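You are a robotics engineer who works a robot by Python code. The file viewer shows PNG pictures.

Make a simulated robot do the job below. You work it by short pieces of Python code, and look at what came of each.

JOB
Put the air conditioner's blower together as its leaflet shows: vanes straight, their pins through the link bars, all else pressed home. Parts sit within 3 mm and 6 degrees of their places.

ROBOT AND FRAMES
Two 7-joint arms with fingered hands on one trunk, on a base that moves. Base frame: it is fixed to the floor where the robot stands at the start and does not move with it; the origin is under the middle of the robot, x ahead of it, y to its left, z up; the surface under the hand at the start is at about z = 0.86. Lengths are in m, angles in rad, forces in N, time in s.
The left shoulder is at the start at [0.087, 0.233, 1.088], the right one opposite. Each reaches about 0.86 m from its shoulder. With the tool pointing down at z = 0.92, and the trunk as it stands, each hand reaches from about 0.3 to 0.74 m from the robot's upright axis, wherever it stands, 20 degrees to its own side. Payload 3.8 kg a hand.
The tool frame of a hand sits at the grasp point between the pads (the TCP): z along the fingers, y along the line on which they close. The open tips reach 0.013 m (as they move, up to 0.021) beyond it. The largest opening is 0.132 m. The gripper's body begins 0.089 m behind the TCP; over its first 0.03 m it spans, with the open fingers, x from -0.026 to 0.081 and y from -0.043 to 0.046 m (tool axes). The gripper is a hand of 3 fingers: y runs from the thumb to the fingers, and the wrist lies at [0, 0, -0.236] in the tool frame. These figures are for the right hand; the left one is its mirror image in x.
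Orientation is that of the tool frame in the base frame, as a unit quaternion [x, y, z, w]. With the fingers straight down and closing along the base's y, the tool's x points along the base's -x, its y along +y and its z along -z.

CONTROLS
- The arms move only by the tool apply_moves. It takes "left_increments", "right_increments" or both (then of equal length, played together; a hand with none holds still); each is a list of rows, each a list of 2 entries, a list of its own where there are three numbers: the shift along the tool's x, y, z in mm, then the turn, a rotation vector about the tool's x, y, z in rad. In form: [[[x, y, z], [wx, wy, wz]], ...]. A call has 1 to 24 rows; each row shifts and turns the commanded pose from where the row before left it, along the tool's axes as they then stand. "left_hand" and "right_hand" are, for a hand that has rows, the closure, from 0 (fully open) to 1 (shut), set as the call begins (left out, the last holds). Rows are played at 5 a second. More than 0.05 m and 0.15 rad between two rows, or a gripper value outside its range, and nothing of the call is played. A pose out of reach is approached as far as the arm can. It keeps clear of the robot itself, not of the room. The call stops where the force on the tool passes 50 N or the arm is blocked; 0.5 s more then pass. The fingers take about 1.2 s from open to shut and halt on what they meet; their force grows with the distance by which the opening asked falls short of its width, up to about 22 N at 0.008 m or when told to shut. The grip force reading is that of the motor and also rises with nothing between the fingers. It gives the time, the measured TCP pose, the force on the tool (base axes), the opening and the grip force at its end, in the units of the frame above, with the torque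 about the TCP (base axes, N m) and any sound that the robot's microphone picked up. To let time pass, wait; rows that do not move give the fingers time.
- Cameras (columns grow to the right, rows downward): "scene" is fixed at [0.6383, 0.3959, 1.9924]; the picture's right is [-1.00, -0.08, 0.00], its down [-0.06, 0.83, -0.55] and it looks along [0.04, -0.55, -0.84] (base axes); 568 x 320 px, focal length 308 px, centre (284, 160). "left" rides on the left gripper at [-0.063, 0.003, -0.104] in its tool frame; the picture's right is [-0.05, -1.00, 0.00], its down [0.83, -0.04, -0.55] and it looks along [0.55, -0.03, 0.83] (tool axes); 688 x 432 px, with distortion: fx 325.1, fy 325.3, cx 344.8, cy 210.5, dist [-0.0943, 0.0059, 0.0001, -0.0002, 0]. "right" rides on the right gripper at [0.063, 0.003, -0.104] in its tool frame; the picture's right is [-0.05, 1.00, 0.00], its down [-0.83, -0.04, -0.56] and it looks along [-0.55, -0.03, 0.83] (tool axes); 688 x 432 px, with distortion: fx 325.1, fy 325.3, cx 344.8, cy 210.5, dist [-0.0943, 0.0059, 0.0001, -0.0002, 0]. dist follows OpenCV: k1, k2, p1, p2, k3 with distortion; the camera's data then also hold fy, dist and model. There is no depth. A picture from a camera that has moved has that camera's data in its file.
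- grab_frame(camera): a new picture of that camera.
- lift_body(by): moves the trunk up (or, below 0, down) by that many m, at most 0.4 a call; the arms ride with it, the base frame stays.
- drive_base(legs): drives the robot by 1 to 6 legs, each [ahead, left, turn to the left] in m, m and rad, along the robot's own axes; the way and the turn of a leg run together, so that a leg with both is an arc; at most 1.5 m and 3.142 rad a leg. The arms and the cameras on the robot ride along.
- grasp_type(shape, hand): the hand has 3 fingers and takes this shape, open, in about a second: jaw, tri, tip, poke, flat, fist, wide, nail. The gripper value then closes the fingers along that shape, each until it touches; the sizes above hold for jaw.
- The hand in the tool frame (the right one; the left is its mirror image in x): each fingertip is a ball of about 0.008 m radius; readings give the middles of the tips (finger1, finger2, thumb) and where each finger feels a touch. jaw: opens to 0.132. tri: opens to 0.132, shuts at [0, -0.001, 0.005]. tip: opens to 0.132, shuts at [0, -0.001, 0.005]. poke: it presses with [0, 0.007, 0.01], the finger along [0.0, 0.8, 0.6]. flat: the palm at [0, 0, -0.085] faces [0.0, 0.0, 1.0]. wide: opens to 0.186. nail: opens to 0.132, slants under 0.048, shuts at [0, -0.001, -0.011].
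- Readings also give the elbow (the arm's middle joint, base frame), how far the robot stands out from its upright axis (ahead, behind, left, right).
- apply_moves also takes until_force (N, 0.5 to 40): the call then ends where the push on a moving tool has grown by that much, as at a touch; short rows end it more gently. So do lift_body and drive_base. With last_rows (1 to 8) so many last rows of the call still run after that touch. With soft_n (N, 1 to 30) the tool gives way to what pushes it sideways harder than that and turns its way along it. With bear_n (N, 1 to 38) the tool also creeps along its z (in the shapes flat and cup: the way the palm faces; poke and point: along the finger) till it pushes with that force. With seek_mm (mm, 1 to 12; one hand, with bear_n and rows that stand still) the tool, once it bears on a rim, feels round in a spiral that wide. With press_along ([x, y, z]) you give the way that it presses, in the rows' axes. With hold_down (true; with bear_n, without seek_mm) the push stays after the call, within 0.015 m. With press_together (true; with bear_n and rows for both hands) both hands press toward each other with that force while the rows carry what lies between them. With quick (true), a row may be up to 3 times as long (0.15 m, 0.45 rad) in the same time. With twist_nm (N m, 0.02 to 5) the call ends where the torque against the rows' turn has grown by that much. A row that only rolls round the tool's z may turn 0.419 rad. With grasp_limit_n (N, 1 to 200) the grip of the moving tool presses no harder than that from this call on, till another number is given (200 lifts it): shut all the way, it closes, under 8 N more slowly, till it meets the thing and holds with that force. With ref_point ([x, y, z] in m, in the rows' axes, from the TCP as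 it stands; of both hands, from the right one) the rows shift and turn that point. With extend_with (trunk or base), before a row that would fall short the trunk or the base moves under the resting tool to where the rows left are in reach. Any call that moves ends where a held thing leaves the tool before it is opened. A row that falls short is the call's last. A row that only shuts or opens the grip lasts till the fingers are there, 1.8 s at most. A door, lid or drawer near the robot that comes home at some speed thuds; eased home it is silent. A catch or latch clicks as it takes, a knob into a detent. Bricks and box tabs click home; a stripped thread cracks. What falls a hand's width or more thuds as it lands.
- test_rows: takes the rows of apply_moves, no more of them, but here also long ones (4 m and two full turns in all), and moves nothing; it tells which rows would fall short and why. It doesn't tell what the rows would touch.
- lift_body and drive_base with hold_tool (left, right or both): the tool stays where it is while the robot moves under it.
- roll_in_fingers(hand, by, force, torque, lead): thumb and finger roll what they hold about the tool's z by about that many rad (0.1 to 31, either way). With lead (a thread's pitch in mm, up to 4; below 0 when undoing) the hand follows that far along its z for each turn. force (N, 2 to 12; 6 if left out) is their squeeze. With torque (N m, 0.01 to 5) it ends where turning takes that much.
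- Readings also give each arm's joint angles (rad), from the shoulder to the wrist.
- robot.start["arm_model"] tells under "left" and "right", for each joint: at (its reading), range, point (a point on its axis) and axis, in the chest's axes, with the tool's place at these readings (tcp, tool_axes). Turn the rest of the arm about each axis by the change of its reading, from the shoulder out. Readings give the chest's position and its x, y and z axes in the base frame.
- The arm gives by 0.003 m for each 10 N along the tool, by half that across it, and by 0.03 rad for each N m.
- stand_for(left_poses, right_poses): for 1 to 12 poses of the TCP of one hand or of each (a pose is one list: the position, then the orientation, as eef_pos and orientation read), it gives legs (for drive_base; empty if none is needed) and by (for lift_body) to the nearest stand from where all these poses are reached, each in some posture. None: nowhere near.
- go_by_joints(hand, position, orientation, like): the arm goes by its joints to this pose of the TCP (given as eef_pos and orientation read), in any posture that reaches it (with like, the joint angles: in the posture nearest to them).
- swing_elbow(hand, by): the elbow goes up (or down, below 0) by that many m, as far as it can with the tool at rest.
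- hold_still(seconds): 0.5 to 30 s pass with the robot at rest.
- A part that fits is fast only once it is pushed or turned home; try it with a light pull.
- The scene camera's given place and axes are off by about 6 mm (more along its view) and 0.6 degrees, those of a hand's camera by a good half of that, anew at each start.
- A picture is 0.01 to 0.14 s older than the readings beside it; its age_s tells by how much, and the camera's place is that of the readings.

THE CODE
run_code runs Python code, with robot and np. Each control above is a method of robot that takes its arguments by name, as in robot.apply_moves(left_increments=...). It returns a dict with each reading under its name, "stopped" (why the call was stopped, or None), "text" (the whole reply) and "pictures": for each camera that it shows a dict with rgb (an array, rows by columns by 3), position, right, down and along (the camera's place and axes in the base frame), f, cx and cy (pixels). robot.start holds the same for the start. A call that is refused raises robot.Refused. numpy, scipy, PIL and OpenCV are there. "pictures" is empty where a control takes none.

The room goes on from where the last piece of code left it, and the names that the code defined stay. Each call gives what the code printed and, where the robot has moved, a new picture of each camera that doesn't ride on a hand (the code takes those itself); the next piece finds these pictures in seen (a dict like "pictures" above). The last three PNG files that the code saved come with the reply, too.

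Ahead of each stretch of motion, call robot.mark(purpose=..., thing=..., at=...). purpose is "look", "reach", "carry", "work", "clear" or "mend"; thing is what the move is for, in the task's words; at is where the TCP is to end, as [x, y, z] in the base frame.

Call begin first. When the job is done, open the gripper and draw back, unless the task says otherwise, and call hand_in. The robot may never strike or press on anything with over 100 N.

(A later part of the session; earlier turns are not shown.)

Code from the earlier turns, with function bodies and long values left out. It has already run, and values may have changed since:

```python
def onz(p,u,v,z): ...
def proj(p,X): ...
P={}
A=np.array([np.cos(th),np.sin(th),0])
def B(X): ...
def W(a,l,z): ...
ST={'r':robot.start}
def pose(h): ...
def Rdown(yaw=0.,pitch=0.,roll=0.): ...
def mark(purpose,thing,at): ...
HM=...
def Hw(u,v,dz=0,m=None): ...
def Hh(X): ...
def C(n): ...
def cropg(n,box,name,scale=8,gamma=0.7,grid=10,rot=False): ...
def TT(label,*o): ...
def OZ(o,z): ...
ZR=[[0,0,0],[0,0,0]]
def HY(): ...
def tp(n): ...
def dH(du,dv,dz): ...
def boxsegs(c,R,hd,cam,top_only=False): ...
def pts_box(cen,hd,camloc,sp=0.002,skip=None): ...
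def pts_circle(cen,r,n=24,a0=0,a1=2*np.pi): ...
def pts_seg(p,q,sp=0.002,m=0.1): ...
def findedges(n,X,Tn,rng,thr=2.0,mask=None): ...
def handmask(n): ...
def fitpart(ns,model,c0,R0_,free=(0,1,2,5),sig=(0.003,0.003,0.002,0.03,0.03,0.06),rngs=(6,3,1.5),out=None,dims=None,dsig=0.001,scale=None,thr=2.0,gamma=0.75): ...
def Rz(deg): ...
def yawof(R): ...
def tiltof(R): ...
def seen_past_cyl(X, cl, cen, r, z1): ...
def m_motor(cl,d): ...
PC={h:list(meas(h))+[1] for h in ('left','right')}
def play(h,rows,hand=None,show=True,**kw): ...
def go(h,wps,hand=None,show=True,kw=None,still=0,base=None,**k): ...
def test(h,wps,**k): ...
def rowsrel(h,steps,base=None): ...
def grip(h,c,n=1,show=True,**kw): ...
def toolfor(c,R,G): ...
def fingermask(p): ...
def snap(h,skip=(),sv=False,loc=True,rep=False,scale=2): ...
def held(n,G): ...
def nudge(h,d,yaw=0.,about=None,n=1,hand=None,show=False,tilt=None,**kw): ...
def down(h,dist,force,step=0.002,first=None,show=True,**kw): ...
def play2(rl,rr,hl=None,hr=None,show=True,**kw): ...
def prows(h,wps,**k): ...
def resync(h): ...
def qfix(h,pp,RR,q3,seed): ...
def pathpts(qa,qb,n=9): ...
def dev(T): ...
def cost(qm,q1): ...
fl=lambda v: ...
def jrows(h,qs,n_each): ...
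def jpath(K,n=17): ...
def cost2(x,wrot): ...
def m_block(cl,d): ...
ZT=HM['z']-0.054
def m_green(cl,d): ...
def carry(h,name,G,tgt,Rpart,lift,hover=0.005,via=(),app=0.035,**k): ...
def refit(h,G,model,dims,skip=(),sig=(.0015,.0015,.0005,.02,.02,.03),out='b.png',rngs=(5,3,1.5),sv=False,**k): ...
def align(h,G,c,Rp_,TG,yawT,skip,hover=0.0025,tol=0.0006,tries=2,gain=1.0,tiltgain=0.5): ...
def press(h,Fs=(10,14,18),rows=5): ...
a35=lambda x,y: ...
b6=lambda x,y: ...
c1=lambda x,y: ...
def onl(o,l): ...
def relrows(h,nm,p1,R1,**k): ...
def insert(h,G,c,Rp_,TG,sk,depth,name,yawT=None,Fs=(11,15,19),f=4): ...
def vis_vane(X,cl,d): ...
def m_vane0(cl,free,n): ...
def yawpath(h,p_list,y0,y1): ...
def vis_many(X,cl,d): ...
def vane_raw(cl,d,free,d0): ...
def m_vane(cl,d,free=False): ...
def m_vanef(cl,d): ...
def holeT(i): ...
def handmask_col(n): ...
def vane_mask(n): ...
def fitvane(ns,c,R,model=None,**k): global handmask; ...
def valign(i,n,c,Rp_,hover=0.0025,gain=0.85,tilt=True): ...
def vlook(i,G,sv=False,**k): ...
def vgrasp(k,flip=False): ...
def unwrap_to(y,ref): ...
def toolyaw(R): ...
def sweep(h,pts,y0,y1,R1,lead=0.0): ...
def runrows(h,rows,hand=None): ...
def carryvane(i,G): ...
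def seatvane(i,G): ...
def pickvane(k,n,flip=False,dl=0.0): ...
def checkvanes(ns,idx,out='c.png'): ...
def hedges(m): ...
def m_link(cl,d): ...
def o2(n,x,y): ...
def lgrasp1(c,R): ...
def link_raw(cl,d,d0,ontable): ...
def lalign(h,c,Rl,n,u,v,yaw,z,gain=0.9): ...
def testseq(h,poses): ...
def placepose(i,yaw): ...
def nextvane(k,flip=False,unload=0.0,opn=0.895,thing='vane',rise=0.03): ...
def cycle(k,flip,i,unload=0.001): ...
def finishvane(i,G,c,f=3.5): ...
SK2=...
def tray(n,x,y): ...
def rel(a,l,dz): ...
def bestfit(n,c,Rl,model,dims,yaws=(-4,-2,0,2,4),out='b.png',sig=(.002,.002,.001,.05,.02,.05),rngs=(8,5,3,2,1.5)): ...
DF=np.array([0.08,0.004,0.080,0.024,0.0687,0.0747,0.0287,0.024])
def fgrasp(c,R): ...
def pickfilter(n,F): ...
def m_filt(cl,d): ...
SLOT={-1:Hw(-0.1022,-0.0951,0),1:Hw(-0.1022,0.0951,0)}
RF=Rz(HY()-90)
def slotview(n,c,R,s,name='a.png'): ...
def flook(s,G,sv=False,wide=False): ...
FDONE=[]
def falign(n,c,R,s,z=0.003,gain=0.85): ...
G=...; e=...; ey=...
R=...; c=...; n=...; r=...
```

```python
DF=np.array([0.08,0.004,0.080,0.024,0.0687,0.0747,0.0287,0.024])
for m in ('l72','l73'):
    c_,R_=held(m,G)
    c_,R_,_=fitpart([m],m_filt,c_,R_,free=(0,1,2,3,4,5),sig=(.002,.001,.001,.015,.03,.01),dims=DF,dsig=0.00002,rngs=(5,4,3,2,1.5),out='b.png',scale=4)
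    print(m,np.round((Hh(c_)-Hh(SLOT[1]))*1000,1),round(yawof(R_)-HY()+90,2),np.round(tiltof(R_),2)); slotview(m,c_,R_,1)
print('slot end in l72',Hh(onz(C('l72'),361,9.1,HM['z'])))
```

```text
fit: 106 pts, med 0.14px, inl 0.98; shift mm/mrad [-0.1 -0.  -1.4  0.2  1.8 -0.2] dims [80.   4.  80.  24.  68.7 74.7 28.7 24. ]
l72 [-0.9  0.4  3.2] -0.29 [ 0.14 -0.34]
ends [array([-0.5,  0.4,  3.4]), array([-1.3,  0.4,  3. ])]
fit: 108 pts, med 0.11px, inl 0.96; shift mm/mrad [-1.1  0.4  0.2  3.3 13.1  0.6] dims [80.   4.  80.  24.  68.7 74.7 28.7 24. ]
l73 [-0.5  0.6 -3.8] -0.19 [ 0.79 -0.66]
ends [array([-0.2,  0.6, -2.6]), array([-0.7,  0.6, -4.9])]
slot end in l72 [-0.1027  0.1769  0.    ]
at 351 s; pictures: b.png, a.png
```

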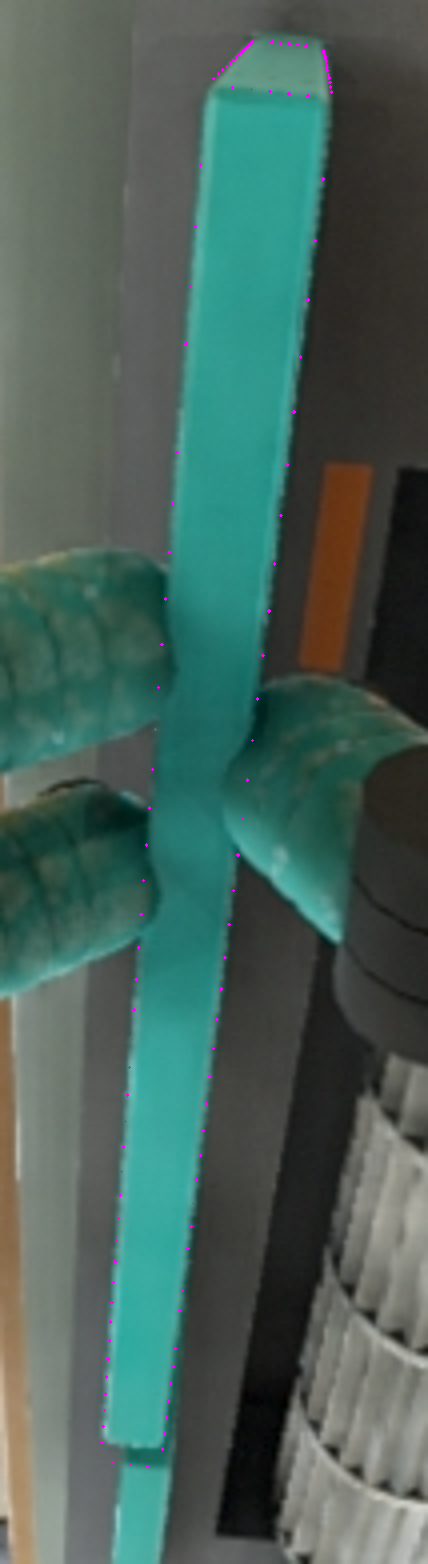

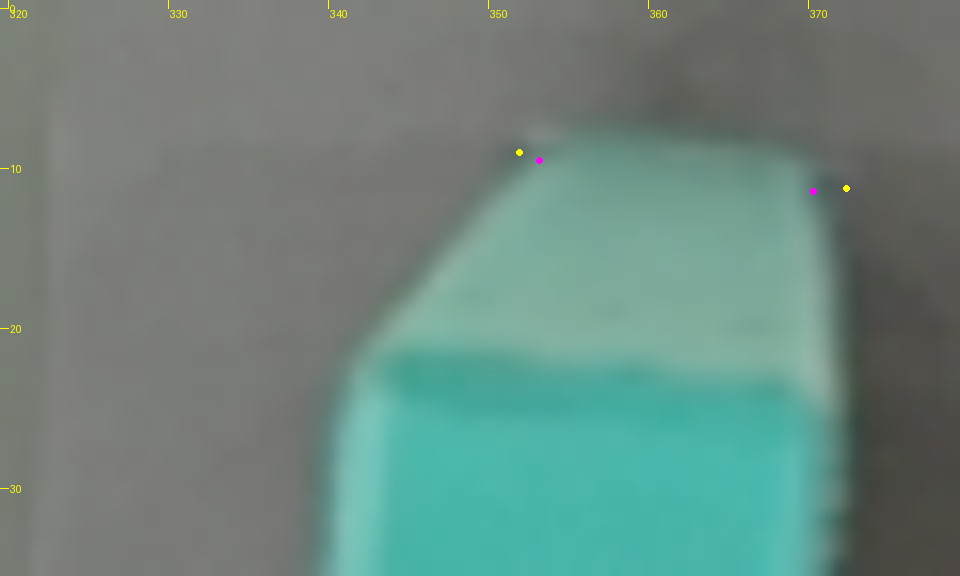

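```python
c,R=c_,R_; t,Rt=tp('l73'); G=(Rt.inv().apply(c-t),Rt.inv()*R)
nudge('left',dH(0.0004,-0.0011,0.001),about=c-t,tilt=np.array([-0.6,0.3]),n=2)
n,c,R,G=flook(1,G); slotview(n,c,R,1); print(ST['r']['left_ft_force'])
e=Hh(SLOT[1])-Hh(c)
if abs(e[1])<0.0009:
    r=down('left',Hh(c)[2]+0.0225,5,step=0.003,first=dH(e[0]*.5,e[1]*.5,0))
    n,c,R,G2=flook(1,G,sv=True)
```

```text
fit: 103 pts, med 0.12px, inl 0.97; shift mm/mrad [ 0.  -0.1 -0.  -0.7 -0.4 -1.4] dims [80.   4.  80.  24.  68.7 74.7 28.7 24. ]
  l74 off [-0.3  0.  -2.8] yaw -0.26 tilt [ 0.07 -0.26]
ends [array([ 0.1,  0. , -2.6]), array([-0.6,  0. , -2.9])]
[0.3, 0.4, -0.1]
t=353.6 stopped=None
 left: B=[0.5296 0.0081 0.9838] H=[-0.1018  0.1214  0.0584] ypr=[90.32 -0.96  2.9 ] F=[0.6 0.5 1.8] M=[ 0.01 -0.06  0.02] w=0.0046 g=19.9 q=[ 2.15  1.05 -1.12  2.13 -1.14  1.68  1.62]
   meas-cmd mm [1.7 0.3 1.4] deg [ 0.14 -0.05 -0.3 ]
 left_touch: [[-0.0108, 0.0024, 0.0042], [0.0121, 0.0035, 0.004], [0.0, -0.0051, 0.004]]
fit: 104 pts, med 0.13px, inl 0.95; shift mm/mrad [ 0.5  0.2  0.   2.3  0.4 -1.9] dims [80.   4.  80.  24.  68.7 74.7 28.7 24. ]
  l75 off [  0.   -0.9 -21.2] yaw -0.42 tilt [ 0.12 -0.46]
at 354 s; pictures: scene, a.png, l75.png
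```

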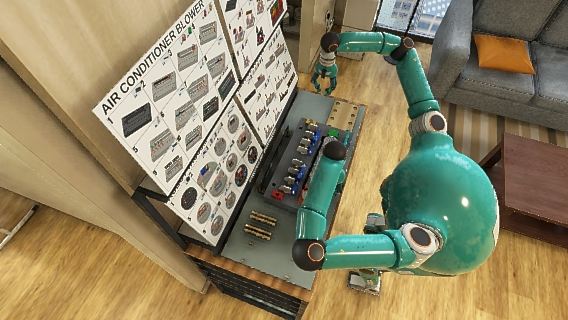

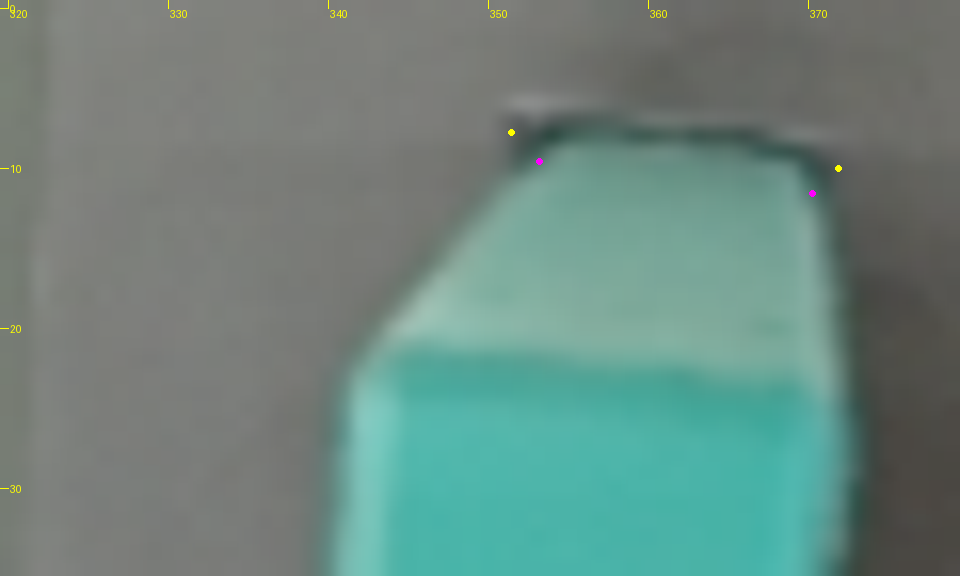

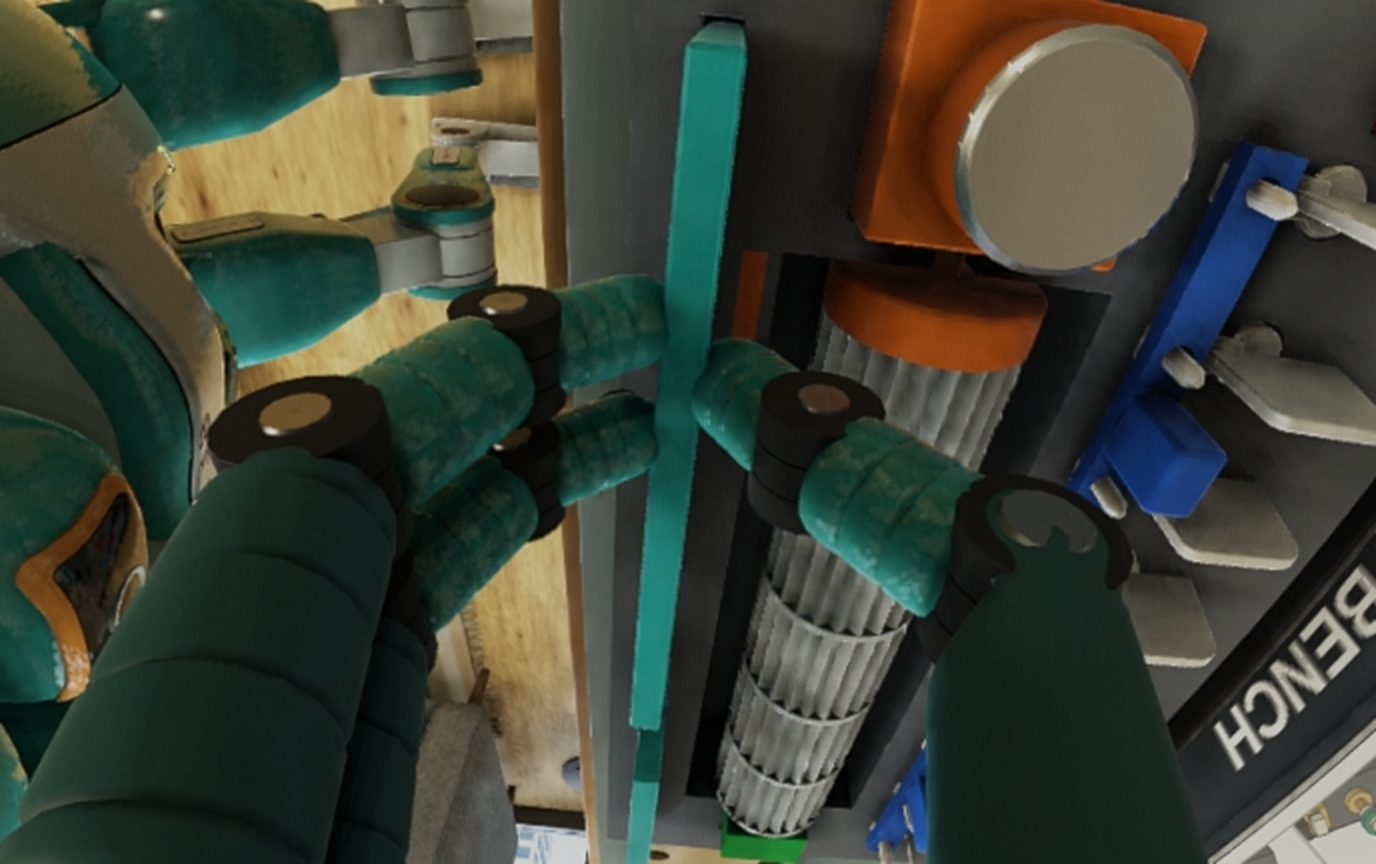

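```python
mark('work','filter',pose('left')[0]-[0,0,0.002])
ok=press('left',(19,),rows=7); print(ok)
Z0F=0.03; m=snap('left',skip=SK2+('slt-1','slt1'),sv=True)
c_,R_,_=fitpart([m],m_filt,SLOT[1]+[0,0,-0.022],RF,free=(0,1,2,3,5),sig=(.002,.002,.004,.02,.002,.01),dims=DF,dsig=0.00002,rngs=(5,3,2,1.5),out=None); Z0F=0
print(m,np.round((Hh(c_)-Hh(SLOT[1]))*1000,1),round(yawof(R_)-HY()+90,2),np.round(tiltof(R_),2))
```

```text
press 19 [ 0.6219  2.2479 18.8   ] [ 0.0209  0.0369 -0.05  ] None [-0.1035  0.1219  0.057 ] [[-0.0114, 0.0029, 0.005], [0.0126, 0.0037, 0.0045], [0.0004, -0.0048, 0.0024]]
False
fit: 103 pts, med 0.12px, inl 0.97; shift mm/mrad [ 1.4 -0.  -0.4  3.8 -7.4] dims [80.   4.  80.  24.  68.7 74.7 28.7 24. ]
l76 [ -0.   -1.4 -22.4] -0.43 [-0.01 -0.22]
at 355 s; pictures: scene, l76.png
```

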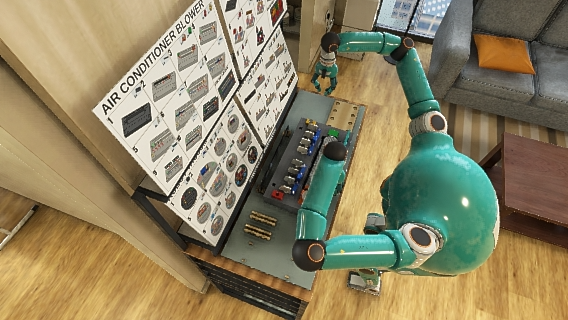

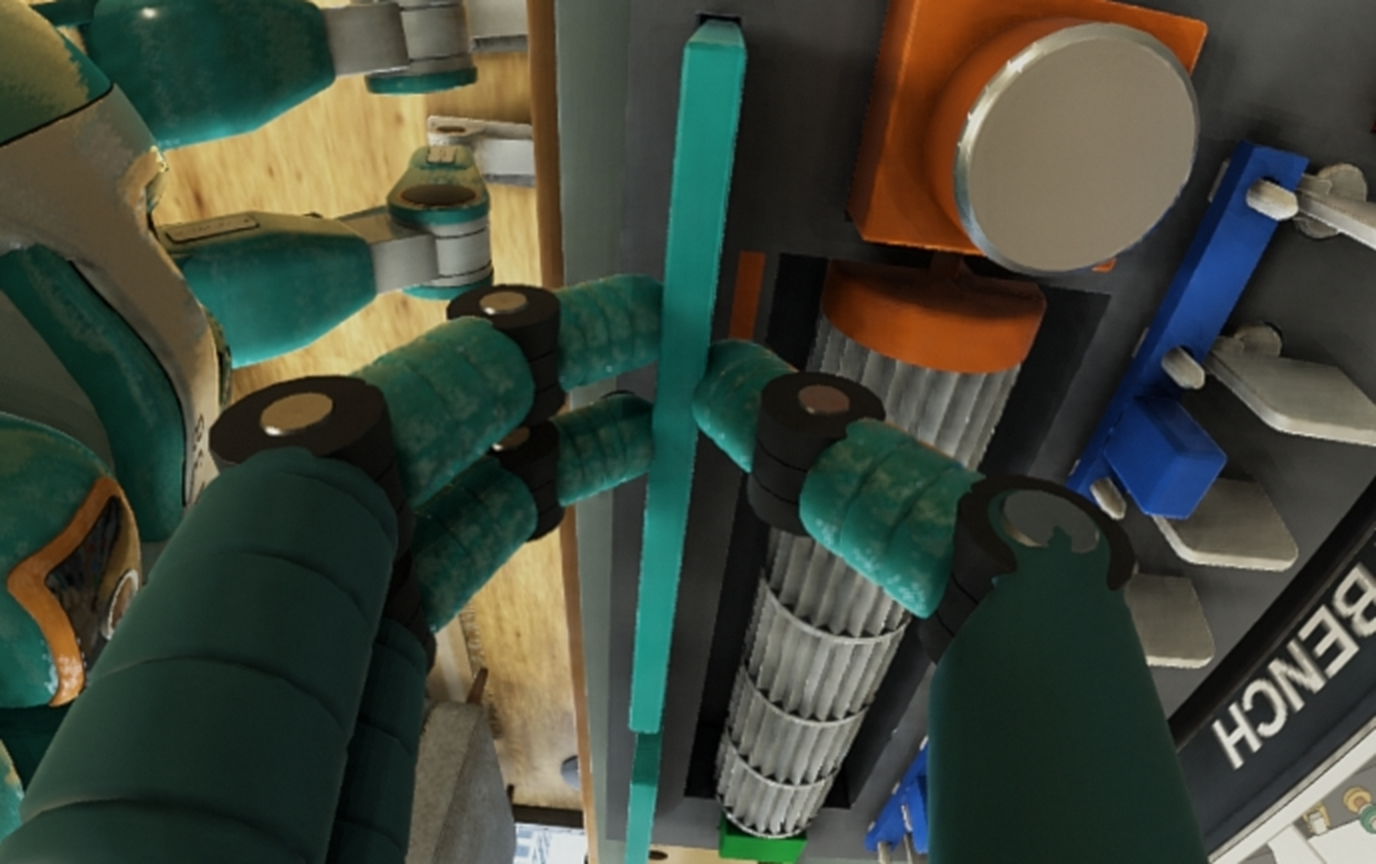

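```python
FDONE.append(1)
cropg('r35',[310,295,390,432],'a.png',scale=7,gamma=0.5)
cropg('r37',[50,30,170,150],'b.png',scale=8,gamma=0.5)
cropg('l2',[300,125,600,190],'c.png',scale=5,gamma=0.5)
```

```text
at 355 s; pictures: a.png, b.png, c.png
```

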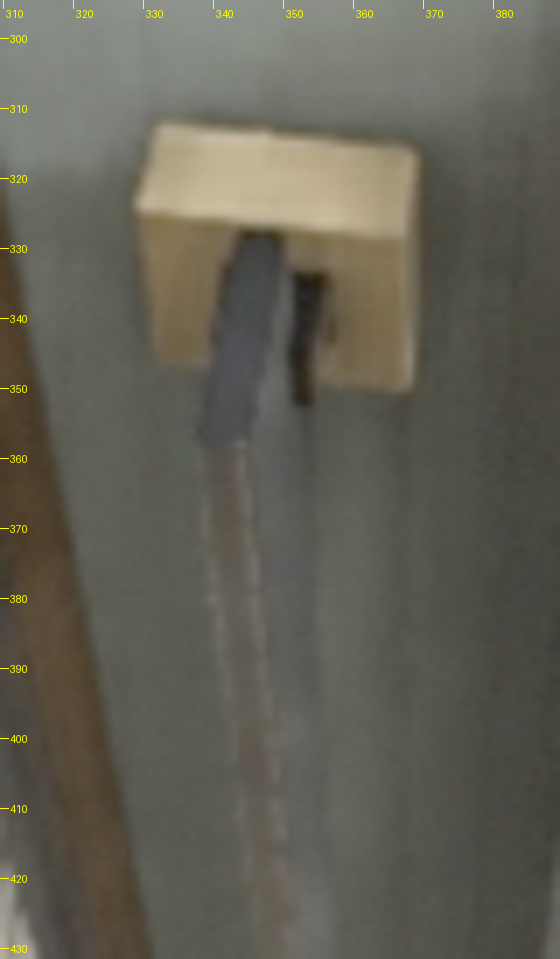

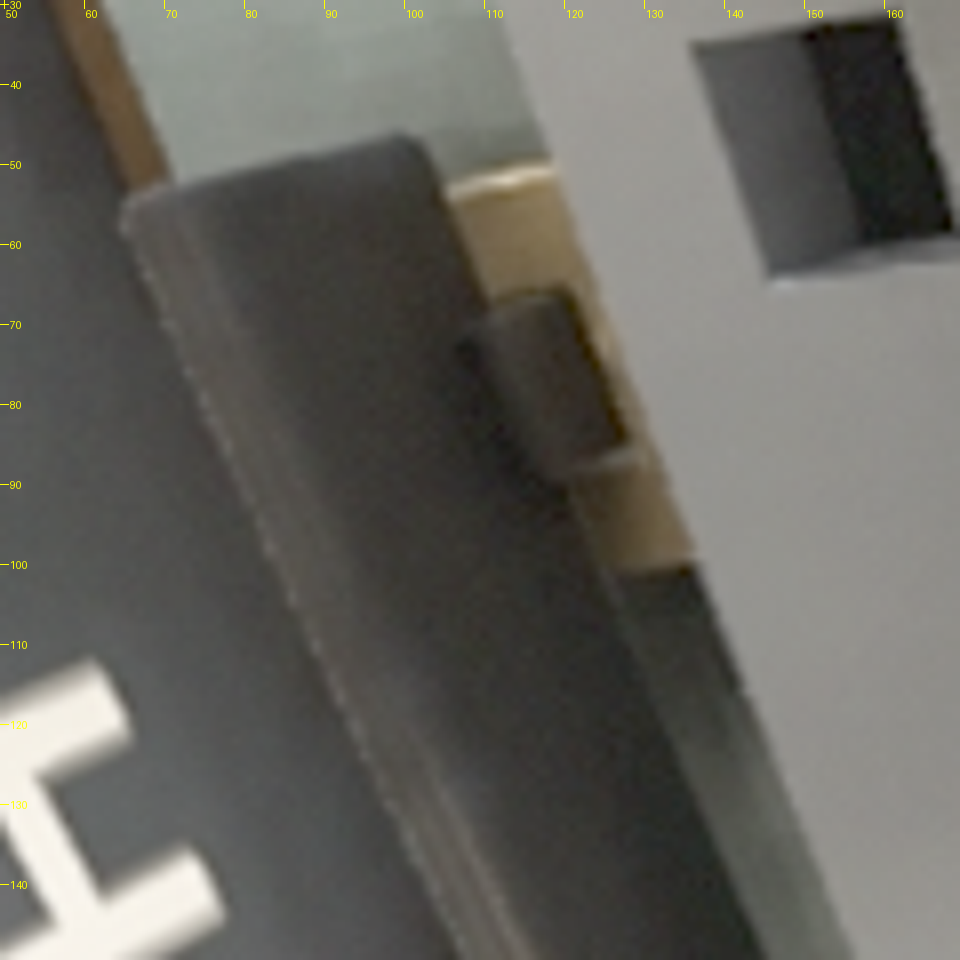

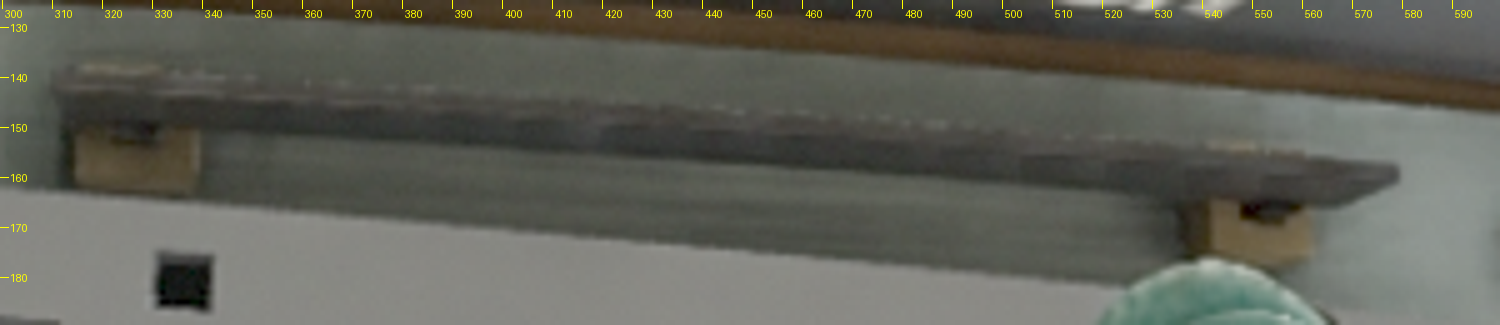

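```python
def o1(n,x,y): return (C(n),x,y)
TT('R top far',o1('r35',338,357.5),o1('r37',64.5,55),o1('l2',579,157))
TT('R top near',o1('r35',345,357.5),o1('r37',70.5,52.7),o1('l2',579,160))
TT('R bot near',o1('r35',350,327.5),o1('r37',101.5,46),o1('l2',568,166))
TT('holder top far corner (near side,left)',o1('r35',368,350.5),o1('l2',541,178))
TT('peg top near right',o1('r35',351.5,333.5),o1('r37',110,67))
print('holder',OZ(o1('r35',332,312),ZT),OZ(o1('r35',369,315.5),ZT))
for m in P:
    if P[m].get('cam') in ('left','right'):
        cam=C(m); lp=W(0.78,0.06,0.91); d=(lp-cam['position'])@np.array(cam['along'])
        if d>0.05:
            uv=proj(cam,np.array([lp]))[0]
            if 10<uv[0]<678 and 10<uv[1]<422 and not handmask(m)[int(uv[1]),int(uv[0])]: print(m,np.round(uv),round(d,2),end=' | ')
```

```text
R top far [ 0.7846 -0.2763  0.9128] [0.5 0.6 0.6]
R top near [ 0.7803 -0.2764  0.9124] [1.  0.7 1.1]
R bot near [ 0.7797 -0.2772  0.8885] [0.3 0.6 0.6]
holder top far corner (near side,left) [ 0.7653 -0.2414  0.8822] [2.3 2.3]
peg top near right [ 0.7805 -0.2647  0.8855] [1.1 1.1]
holder [ 0.7973 -0.2719  0.8714] [ 0.7674 -0.2719  0.8714]
Traceback (most recent call last):
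  File "code146", line 13, in <module>
    if 10<uv[0]<678 and 10<uv[1]<422 and not handmask(m)[int(uv[1]),int(uv[0])]: print(m,np.round(uv),round(d,2),end=' | ')
                                             ~~~~~~~~~~~^^^^^^^^^^^^^^^^^^^^^^^
TypeError: 'NoneType' object is not subscriptable
at 355 s; pictures: none, as the robot has not moved
```

```python
for lp in (W(0.782,0.055,0.90),W(0.782,-0.26,0.89)):
  for m in P:
    if P[m].get('cam') in ('left','right') and 'tips' in P[m]:
        cam=C(m); d=(lp-cam['position'])@np.array(cam['along'])
        if d>0.05:
            uv=proj(cam,np.array([lp]))[0]
            if 10<uv[0]<678 and 10<uv[1]<422 and not handmask(m)[int(uv[1]),int(uv[0])]:
                o=Hh(cam['position']); h=Hh(lp); s=(0.12-o[0])/(h[0]-o[0]) if h[0]!=o[0] else 0; q=o+s*(h-o)
                if o[0]>0.12 or q[2]>0 or abs(q[1])>0.21: print(m,np.round(uv).astype(int),round(d,2),end=' | ')
  print('\n')
cropg('l47',[360,220,500,432],'a.png',scale=5,gamma=0.4)
cropg('l54',[480,0,688,260],'b.png',scale=4,gamma=0.4)
```

```text
l5 [500 100] 0.34 | r33 [601 237] 0.24 | r34 [614 248] 0.23 | r_now [615 247] 0.23 | r37 [250 379] 0.35 | r38 [253 380] 0.35 | r39 [249 396] 0.33 | r40 [249 396] 0.33 | l46 [457 356] 0.38 | r63 [293 416] 0.49 | 

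r2 [403 258] 0.4 | r10 [441 412] 0.35 | r11 [436 418] 0.35 | r35 [348 343] 0.25 | r36 [347 388] 0.21 | r37 [108  76] 0.18 | r38 [106  78] 0.18 | r39 [87 87] 0.16 | r40 [87 86] 0.16 | r53 [ 36 283] 0.24 | r54 [ 13 280] 0.23 | r55 [ 14 281] 0.23 | l47 [390 416] 0.4 |
at 355 s; pictures: a.png, b.png
```

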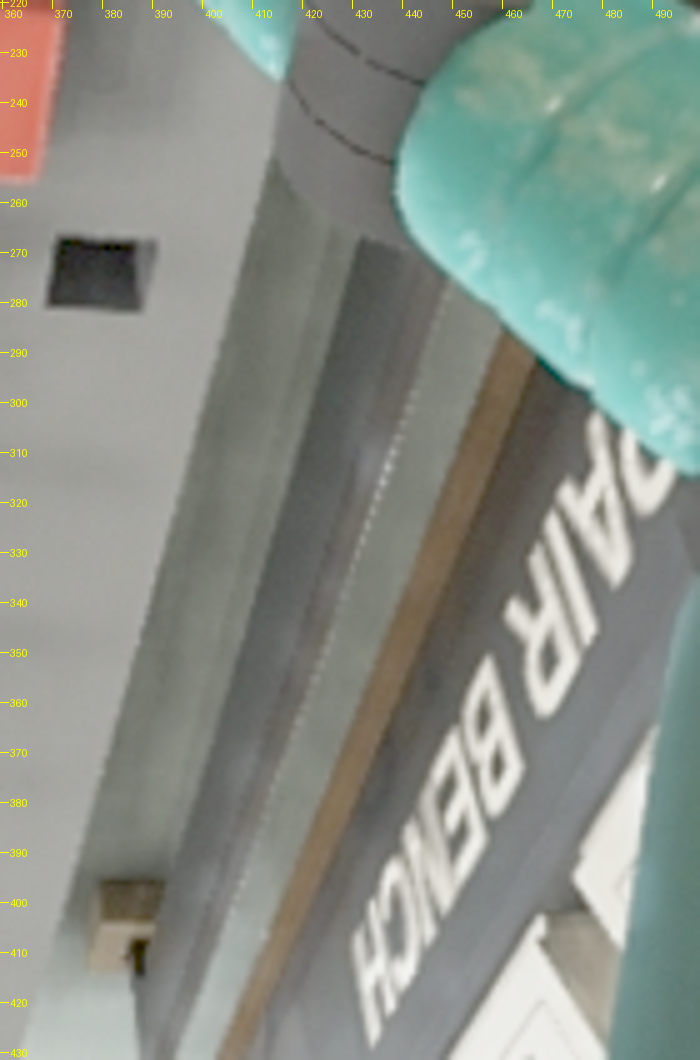

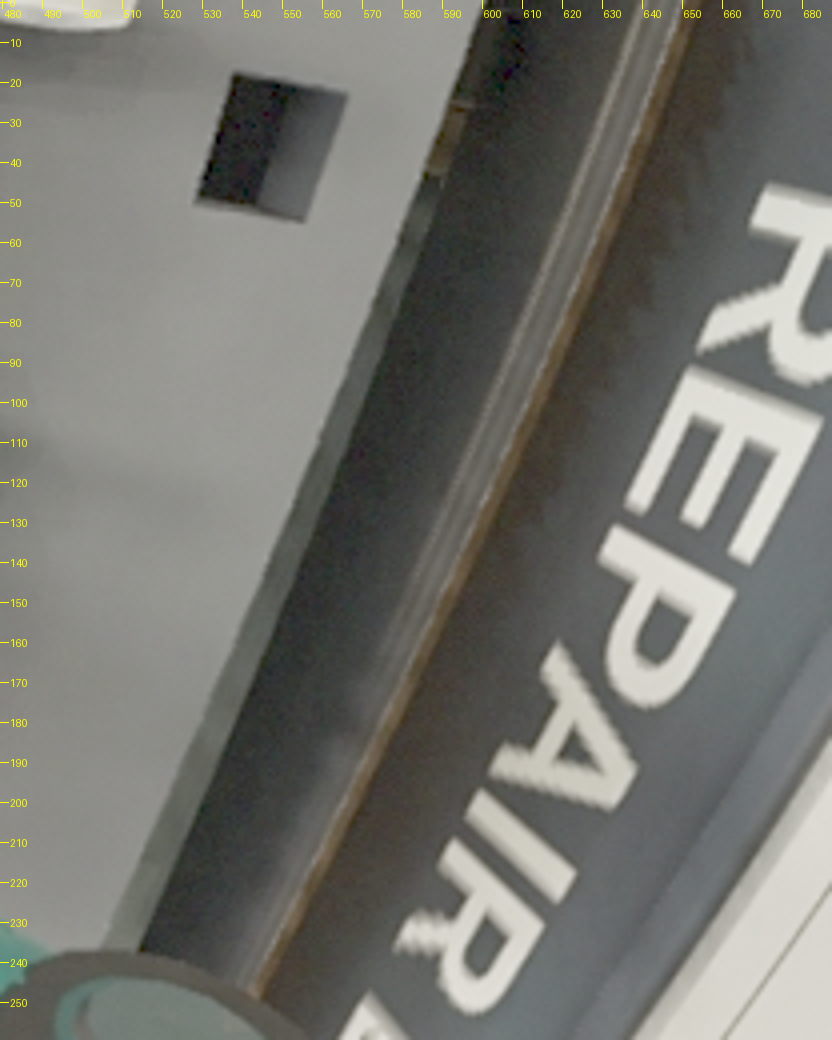

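```python
obs={'r35':[(871,323),(1048,432),(509,416),(303,531)],'r36':[(861,323),(1036,431),(530,415),(322,528)],'r33':[(829,325),(1004,428),(547,414),(343,525)],'r0':[(1139,333),(1206,461),(240,435),(207,566)],'r2':[(1036,327),(1193,459),(344,431),(174,574)]}
tips={}
for m in obs:
    tips[m]=P[m].get('tips'); 
tips['r0']=np.array([[0.012,0.074,0.005],[-0.012,0.074,0.005],[0,-0.075,0.004]])
print({m:(None if v is None else np.round(v[[0,2]],4).tolist()) for m,v in tips.items()})
def onx(m,px,x):
    o,d=tray(m,*px); return (o+d*(x-o[0])/d[0])[1:]
for nm,k,i1,i2,xs in (('finger',0,0,1,(0.016,0.018,0.020,0.022,0.024)),('thumb',2,2,3,(0.005,0.007,0.009,0.011,0.013))):
    for x in xs:
        L3=[np.linalg.norm(onx(m,obs[m][i1],x)-tips[m][k][1:]) for m in obs if tips[m] is not None]
        L2=[np.linalg.norm(onx(m,obs[m][i1],x)-onx(m,obs[m][i2],x+0.001)) for m in obs]
        print(nm,x,'L3',np.round(np.array(L3)*1000,1),'L2',np.round(np.array(L2)*1000,1),'closed j1',np.round(onx('r33',obs['r33'][i1],x)*1000,1),'j2',np.round(onx('r33',obs['r33'][i2],x+0.001)*1000,1),'| w14 j1',np.round(onx('r35',obs['r35'][i1],x)*1000,1),'j2',np.round(onx('r35',obs['r35'][i2],x+0.001)*1000,1))
cropg('r33',[370,320,470,400],'a.png',scale=8,gamma=0.55); cropg('l54',[580,260,688,340],'b.png',scale=8,gamma=0.55); cropg('r44',[280,340,380,420],'c.png',scale=8,gamma=0.55)
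```

```text
{'r35': [[0.0124, 0.015, 0.0049], [0.0004, -0.0159, 0.0035]], 'r36': [[0.0119, 0.0125, 0.0056], [-0.0001, -0.0121, 0.0028]], 'r33': [[0.0127, 0.0079, 0.0047], [0.0008, -0.0081, 0.0022]], 'r0': [[0.012, 0.074, 0.005], [0.0, -0.075, 0.004]], 'r2': [[0.0119, 0.0449, 0.0066], [-0.0007, -0.0493, 0.0053]]}
finger 0.016 L3 [20.  21.  19.9 15.2 20.1] L2 [37.4 37.4 37.  36.9 37.7] closed j1 [26.5 -2.4] j2 [ 42.2 -35.9] | w14 j1 [33.6 -2.4] j2 [ 47.3 -37.2]
finger 0.018 L3 [20.8 21.9 21.  18.9 21.4] L2 [35.9 35.8 35.4 35.4 36.2] closed j1 [25.6 -6.6] j2 [ 40.6 -38.7] | w14 j1 [32.4 -6.6] j2 [ 45.5 -40. ]
finger 0.02 L3 [22.5 23.6 22.9 23.  23.6] L2 [34.3 34.3 33.9 33.9 34.6] closed j1 [ 24.7 -10.8] j2 [ 39.  -41.5] | w14 j1 [ 31.2 -10.8] j2 [ 43.6 -42.8]
finger 0.022 L3 [24.9 26.  25.3 27.4 26.4] L2 [32.8 32.7 32.4 32.4 33.1] closed j1 [ 23.8 -14.9] j2 [ 37.4 -44.4] | w14 j1 [ 30.  -14.9] j2 [ 41.8 -45.5]
finger 0.024 L3 [27.7 28.8 28.2 32.  29.7] L2 [31.3 31.2 30.9 30.9 31.5] closed j1 [ 23.  -19.1] j2 [ 35.8 -47.2] | w14 j1 [ 28.8 -19.1] j2 [ 40.  -48.3]
thumb 0.005 L3 [17.1 16.8 17.2 14.2 17.6] L2 [36.5 36.7 36.4 36.9 35.5] closed j1 [-21.7  -8.3] j2 [-45.4 -35.9] | w14 j1 [-28.3  -8.3] j2 [-50.9 -36.9]
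thumb 0.007 L3 [18.7 18.4 18.6 17.1 19.7] L2 [35.2 35.5 35.1 35.7 34.3] closed j1 [-20.7 -11.5] j2 [-43.6 -38.2] | w14 j1 [-27.1 -11.5] j2 [-48.9 -39.1]
thumb 0.009 L3 [20.8 20.4 20.5 20.5 22.2] L2 [34.  34.2 33.9 34.5 33.1] closed j1 [-19.8 -14.7] j2 [-41.8 -40.5] | w14 j1 [-25.9 -14.7] j2 [-47.  -41.4]
thumb 0.011 L3 [23.2 22.7 22.8 24.1 25.1] L2 [32.7 32.9 32.7 33.2 31.9] closed j1 [-18.9 -17.9] j2 [-40.  -42.7] | w14 j1 [-24.8 -17.9] j2 [-45.  -43.6]
thumb 0.013 L3 [25.8 25.3 25.2 27.9 28.2] L2 [31.5 31.7 31.4 32.  30.7] closed j1 [-17.9 -21.1] j2 [-38.3 -45. ] | w14 j1 [-23.6 -21.1] j2 [-43.  -45.9]
at 355 s; pictures: a.png, b.png, c.png
```

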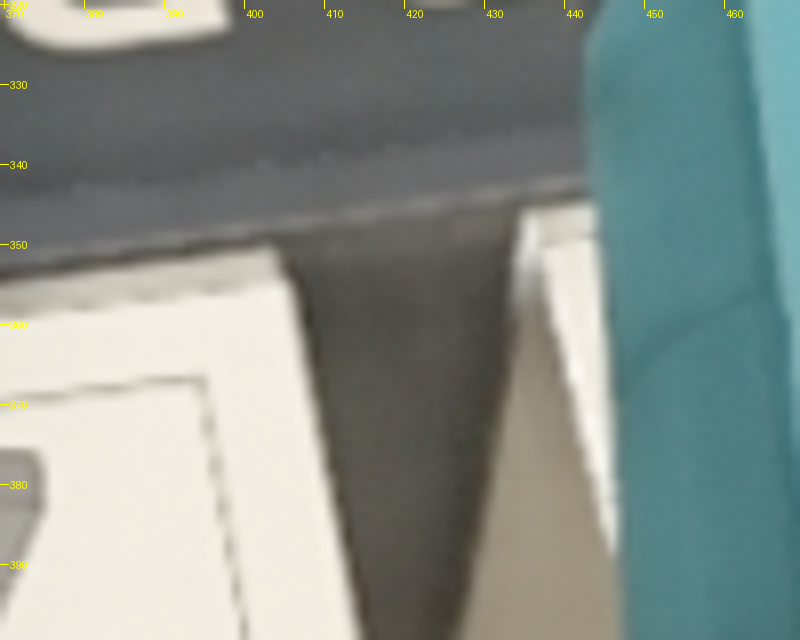

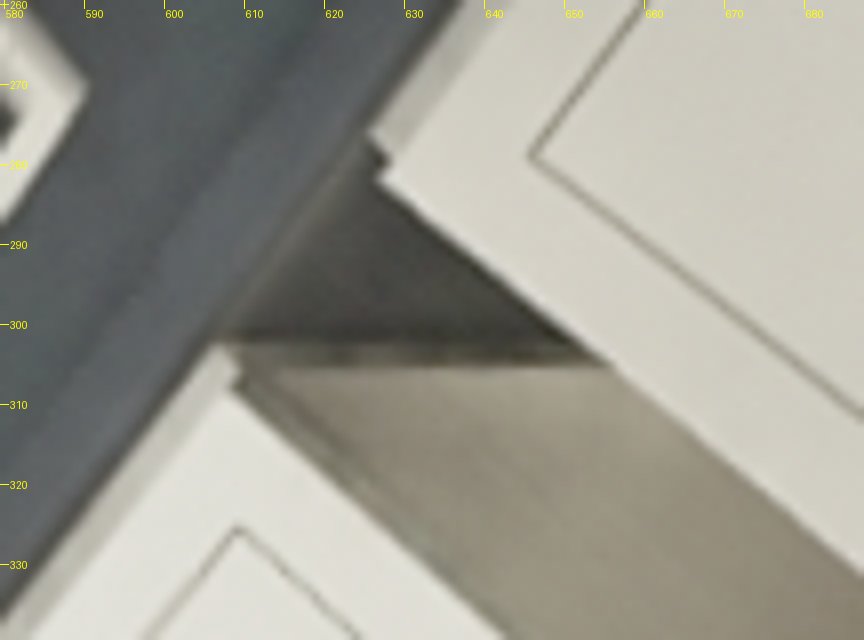

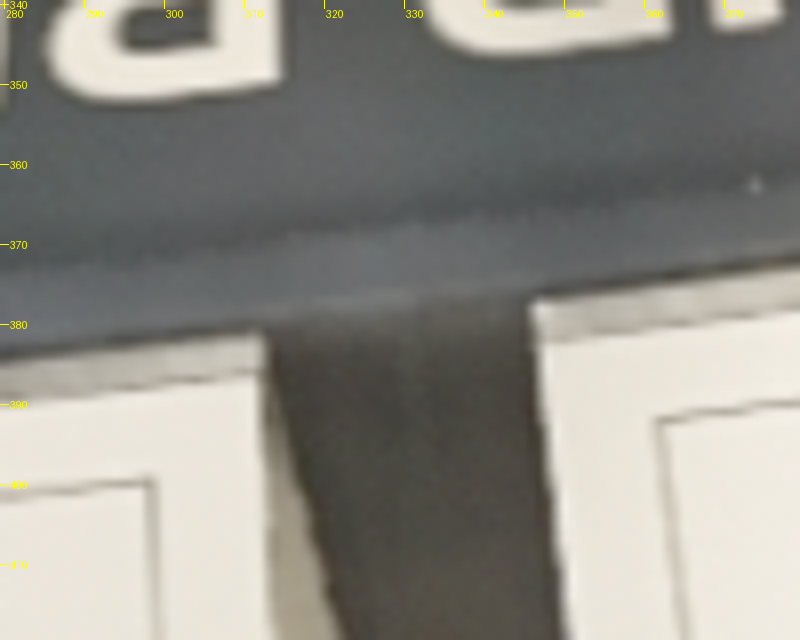

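```python
TT('printed corner R',o1('r33',395,366.5),o1('l54',609.3,325.3),o1('r44',298.5,399.3))
TT('printed corner L',o1('l54',645.6,279),o1('r44',361.3,392))
TT('sheet corner R',o1('r33',405.5,354.5),o1('l54',608.3,308.5),o1('r44',312,386))
TT('board corner R',o1('r33',403.6,350.7),o1('l54',606,302.7),o1('r44',311.8,381))
TT('sheet corner L',o1('r33',437.2,350),o1('l54',627,282),o1('r44',346.8,382))
def m_flap(cl,d):
    hl,ht,z0,z1,pv,ph=d; ps=[]
    def seg(p,q,n,m=0.05):
        p,q=np.array(p,float),np.array(q,float); return [np.r_[p+(q-p)*t,(q-p)/np.linalg.norm(q-p)] for t in np.linspace(m,1-m,n)]
    for s in (-1,1):
        if not (s*cl[1]>0.012): ps+=seg([-hl,s*ht,z1],[hl,s*ht,z1],70,0.01)
        else:
            if BOT: ps+=seg([-0.14,s*ht,z0],[0.14,s*ht,z0],50,0.01)
            for e in (-1,1):
                if e*cl[0]<hl: ps+=seg([e*hl,s*ht,z0],[e*hl,s*ht,z1],8,0.15)
        ps+=seg([s*hl,-ht,z1],[s*hl,ht,z1],3,0.3)
    return np.array(ps)
BOT=True; DP=np.array([0.17,0.0025,0.015,0.039,0.15,0.006])
cP,RP=W(0.7835,-0.1067,0.8735),Rz(89.5)
c,R,dm=fitpart(['r35','r37','l47','l54','l2'],m_flap,cP,RP,free=(0,1,2,5),sig=(.002,.002,.002,.02,.02,.01),dims=DP,dsig=0.0007,rngs=(4,3,2,1.5),out='a.png',gamma=0.5,thr=1.2); print(B(c),yawof(R))
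print('housing wall a at l=-0.107',B(Hw(0.12,0.0143,0)))
```

```text
printed corner R [ 0.8302 -0.1256  0.9512] [0.2 0.2 0.2]
printed corner L [ 0.8314 -0.0838  0.9509] [0. 0.]
sheet corner R [ 0.8282 -0.1164  0.9444] [0.3 0.6 0.3]
board corner R [ 0.8302 -0.1167  0.9396] [0.1 0.2 0.2]
sheet corner L [ 0.8285 -0.0928  0.9442] [0.1 0.2 0.1]
fit: 418 pts, med 0.14px, inl 0.95; shift mm/mrad [-0.6  0.6  0.8  0.1] dims [169.6   2.   13.7  40.4 150.    6. ]
[ 0.7829 -0.1073  0.8743] 89.50331016187508
housing wall a at l=-0.107 [ 0.7474 -0.1069  0.9254]
at 355 s; pictures: a.png
```

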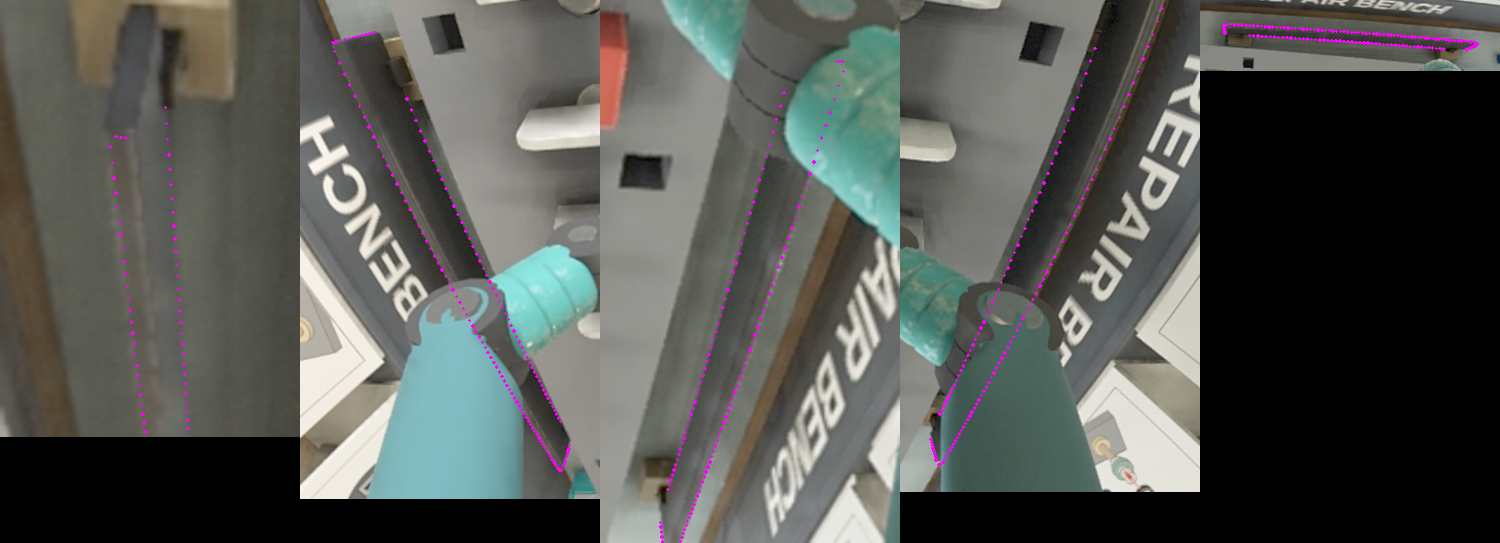

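```python
cP,RP,DP=c,R,dm.copy()
def chain(yt):
    f=[((yt,5.),8),((24.7+.92*(yt-7.9),-10.8),8),((39+.65*(yt-7.9),-42.),9),((36,-89.),11)]
    t=[((-yt-0.7,3.5),8.3),((-(19.8+.78*(yt-7.4)),-14.7),9.1),((-(41.8+.67*(yt-7.4)),-41.),10),((-33,-89.),12)]
    return f,t
def clear(sgn,lean,zt,yt,gapH=35.5,da=0):
    """sgn=+1: fingers toward the housing; lean>0: wrist toward the robot; a, z in mm from the flap's plane / absolute"""
    out=[]; cs,sn=np.cos(np.radians(lean)),np.sin(np.radians(lean)); res={}
    for nm,ch in zip('ft',chain(yt)):
        dh=db=1e9
        for (p,r0),(q,r1) in zip(ch[:-1],ch[1:]):
            for w in np.linspace(0,1,30):
                y,z=np.array(p)*(1-w)+np.array(q)*w; r=r0*(1-w)+r1*w; a0,h0=-sgn*y,4.3-z
                a,h=a0*cs-h0*sn+da,a0*sn+h0*cs+zt
                dh=min(dh,np.hypot(max(a+gapH,0),max(h-925.4,0))-r)
                v=np.array([a-45.3,h-944.4]); s=v@[.335,.942]
                db=min(db,(-(v@[.942,-.335]) if s>0 else np.linalg.norm(v) if h>939 else 46.5-a)-r)
        res[nm]=(dh,db)
    return min(res['f'][0],res['t'][0]),min(res['f'][1],res['t'][1])
for sgn in (1,-1):
    for zt in (908,910):
        for yt in (13.5,9.0):
            print('fingers to housing' if sgn>0 else 'thumb to housing','zt',zt,'yt',yt,[(l,)+tuple(np.round(clear(sgn,l,zt,yt),1).tolist()) for l in (-6,-3,0,3,6,9)])
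```

```text
fingers to housing zt 908 yt 13.5 [(-6, -0.7, -13.5), (-3, -2.2, -10.6), (0, -3.8, -7.6), (3, -5.4, -4.5), (6, -7.1, -1.4), (9, -8.2, 1.9)]
fingers to housing zt 908 yt 9.0 [(-6, 2.9, -10.6), (-3, 1.4, -7.7), (0, -0.2, -4.7), (3, -1.8, -1.7), (6, -3.6, 1.4), (9, -5.3, 4.5)]
fingers to housing zt 910 yt 13.5 [(-6, -0.1, -12.8), (-3, -1.5, -9.9), (0, -3.0, -6.9), (3, -4.5, -3.8), (6, -6.0, -0.7), (9, -7.5, 2.5)]
fingers to housing zt 910 yt 9.0 [(-6, 3.6, -9.9), (-3, 2.2, -7.0), (0, 0.7, -4.1), (3, -0.9, -1.0), (6, -2.5, 2.0), (9, -4.2, 5.2)]
thumb to housing zt 908 yt 13.5 [(-6, 4.0, -9.1), (-3, 2.1, -6.2), (0, 0.3, -3.2), (3, -1.7, -0.1), (6, -3.6, 2.7), (9, -5.6, 5.2)]
thumb to housing zt 908 yt 9.0 [(-6, 6.6, -6.3), (-3, 4.7, -3.4), (0, 2.8, -0.4), (3, 0.9, 2.6), (6, -1.1, 5.6), (9, -3.1, 8.3)]
thumb to housing zt 910 yt 13.5 [(-6, 5.1, -8.4), (-3, 3.4, -5.5), (0, 1.6, -2.5), (3, -0.3, 0.6), (6, -2.2, 3.3), (9, -4.1, 5.7)]
thumb to housing zt 910 yt 9.0 [(-6, 7.7, -5.6), (-3, 6.0, -2.7), (0, 4.1, 0.2), (3, 2.3, 3.3), (6, 0.4, 6.3), (9, -1.5, 8.8)]
at 355 s; pictures: none, as the robot has not moved
```

```python
print([(l,)+tuple(np.round(clear(-1,l,909.5,11.5,37.0),1).tolist()) for l in (2,3,3.5,4,5)])
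PX=-0.054
def pgrasp(c,R,zt=0.9095):
    Rg=Rdown(yawof(R)+180,0,3.5); m=c+R.apply([PX,0,0]); m[2]=zt
    return m-Rg.apply([0,-0.0003,0.0043]),Rg
pg,Rg=pgrasp(cP,RP); p0,R0=PC['right'][:2]; print(B(pg))
wr=[(W(0.715,-0.30,1.025),Rdown(160)),(W(0.745,-0.21,1.015),Rdown(225)),(pg+[0,0,0.075]-0.005*A,Rg),(pg+[0,0,0.035]-0.002*A,Rg)]
ok=test('right',wr+[(pg,Rg)],n=24)
if ok:
    mark('clear','filter',pose('left')[0]+[0,0,0.04])
    r=play('left',rowsrel('left',[np.array([0,0,0.008]),np.array([0,0,0.003])]),0.45,show=False); resync('left')
    pl,Rl_=PC['left'][:2]; lv=W(0.725,0.075,1.04)
    wl=[(pl+[0,0,0.045],Rl_),(lv,Rdown(88))]
    rr=prows('right',wr,n=24,blend=0.02,step=0.035,rstep=0.135); rl=prows('left',wl,n=12,blend=0.015)
    print(max(np.linalg.norm(x[1]) for x in rr),max(np.linalg.norm(x[0]) for x in rr))
    tr=robot.test_rows(left_increments=rl+[ZR]*12,right_increments=rr); print(tr['text'][:300])
```

```text
[(2, 2.3, 0.6), (3, 1.6, 1.6), (3.5, 1.3, 2.1), (4, 1.0, 2.6), (5, 0.3, 3.6)]
[ 0.7824 -0.1613  0.9138]
24 rows: every row is in reach
0.14527917264438042 23.050837979246808
every row is in reach
left fingertips at the last pose, as now bent (base frame): [[0.699, -0.103, 1.033], [0.691, -0.126, 1.034], [0.745, -0.131, 1.035]]
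right fingertips at the last pose, as now bent (base frame): [[0.725, -0.355, 0.945], [0.719, -0.378, 0.944], [0.692, -0.358, 0.945]]
at 356 s; pictures: scene
```

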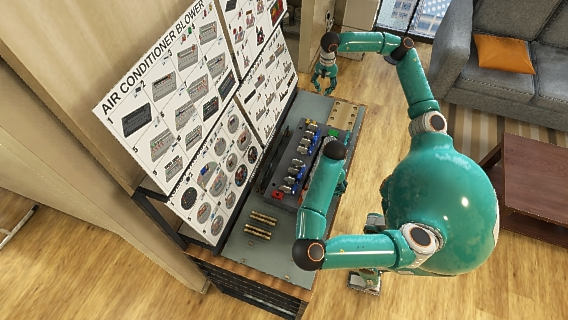

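```python
mark('reach','flap',pg)
r=play2(rl,rr,hr=0.948); print(r['right_fingertips'])
SK3=SK2+('slt-1','slt1')
nr=snap('right',skip=SK3,sv=True,rep=True); nl=snap('left',skip=SK3,sv=True,rep=True); print(nr,nl)
c,R,dm=fitpart([nr],m_flap,cP,RP,free=(0,1,2,5),sig=(.002,.002,.001,.02,.02,.01),dims=DP,dsig=0.0002,rngs=(4,3,2,1.5),out='a.png',gamma=0.5,thr=1.2); print(B(c),yawof(R))
```

```text
t=361.6 stopped=None
 left: B=[0.7249 0.0728 1.0429] H=[0.0911 0.1931 0.1175] ypr=[88.09  0.14  0.18] F=[ 0.6 -0.2 -0.5] M=[-0.03  0.02  0.03] w=0.0723 g=0.1 q=[ 2.27  0.99 -1.29  1.36 -1.28  1.83  0.88]
   meas-cmd mm [-0.1 -2.2  2.9] deg [0.14 0.18 0.09]
 right: B=[ 0.7776 -0.1602  0.9485] H=[ 0.1521 -0.0378  0.0231] ypr=[-90.86   0.23   3.55] F=[-0.4 -0.3  0.2] M=[ 0.01 -0.02 -0.01] w=0.0073 g=0.0 q=[ 2.17  0.8  -1.38  1.22 -1.41  1.62 -2.21]
   meas-cmd mm [-2.8  1.1 -0.3] deg [-0.23 -0.05 -0.36]
[[0.0121, 0.0111, 0.0052], [-0.0117, 0.0115, 0.0052], [0.0, -0.0117, 0.0038]]
r64 edges 49 med 0.12 corr vs mean reading mm [ 0.2  0.1 -0.2] mrad [ 0.3 -0.3  0.6]
l77 edges 152 med 0.17 corr vs mean reading mm [-0.7 -0.2 -0.7] mrad [-0.1  0.3 -0.1]
r64 l77
fit: 61 pts, med 0.23px, inl 0.90; shift mm/mrad [ 2.3 -1.  -0.4 -0.4] dims [169.6   2.6  13.7  40.4 150.    6. ]
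[ 0.7839 -0.1051  0.8739] 89.48154628449102
at 362 s; pictures: scene, r64.png, l77.png, a.png
```

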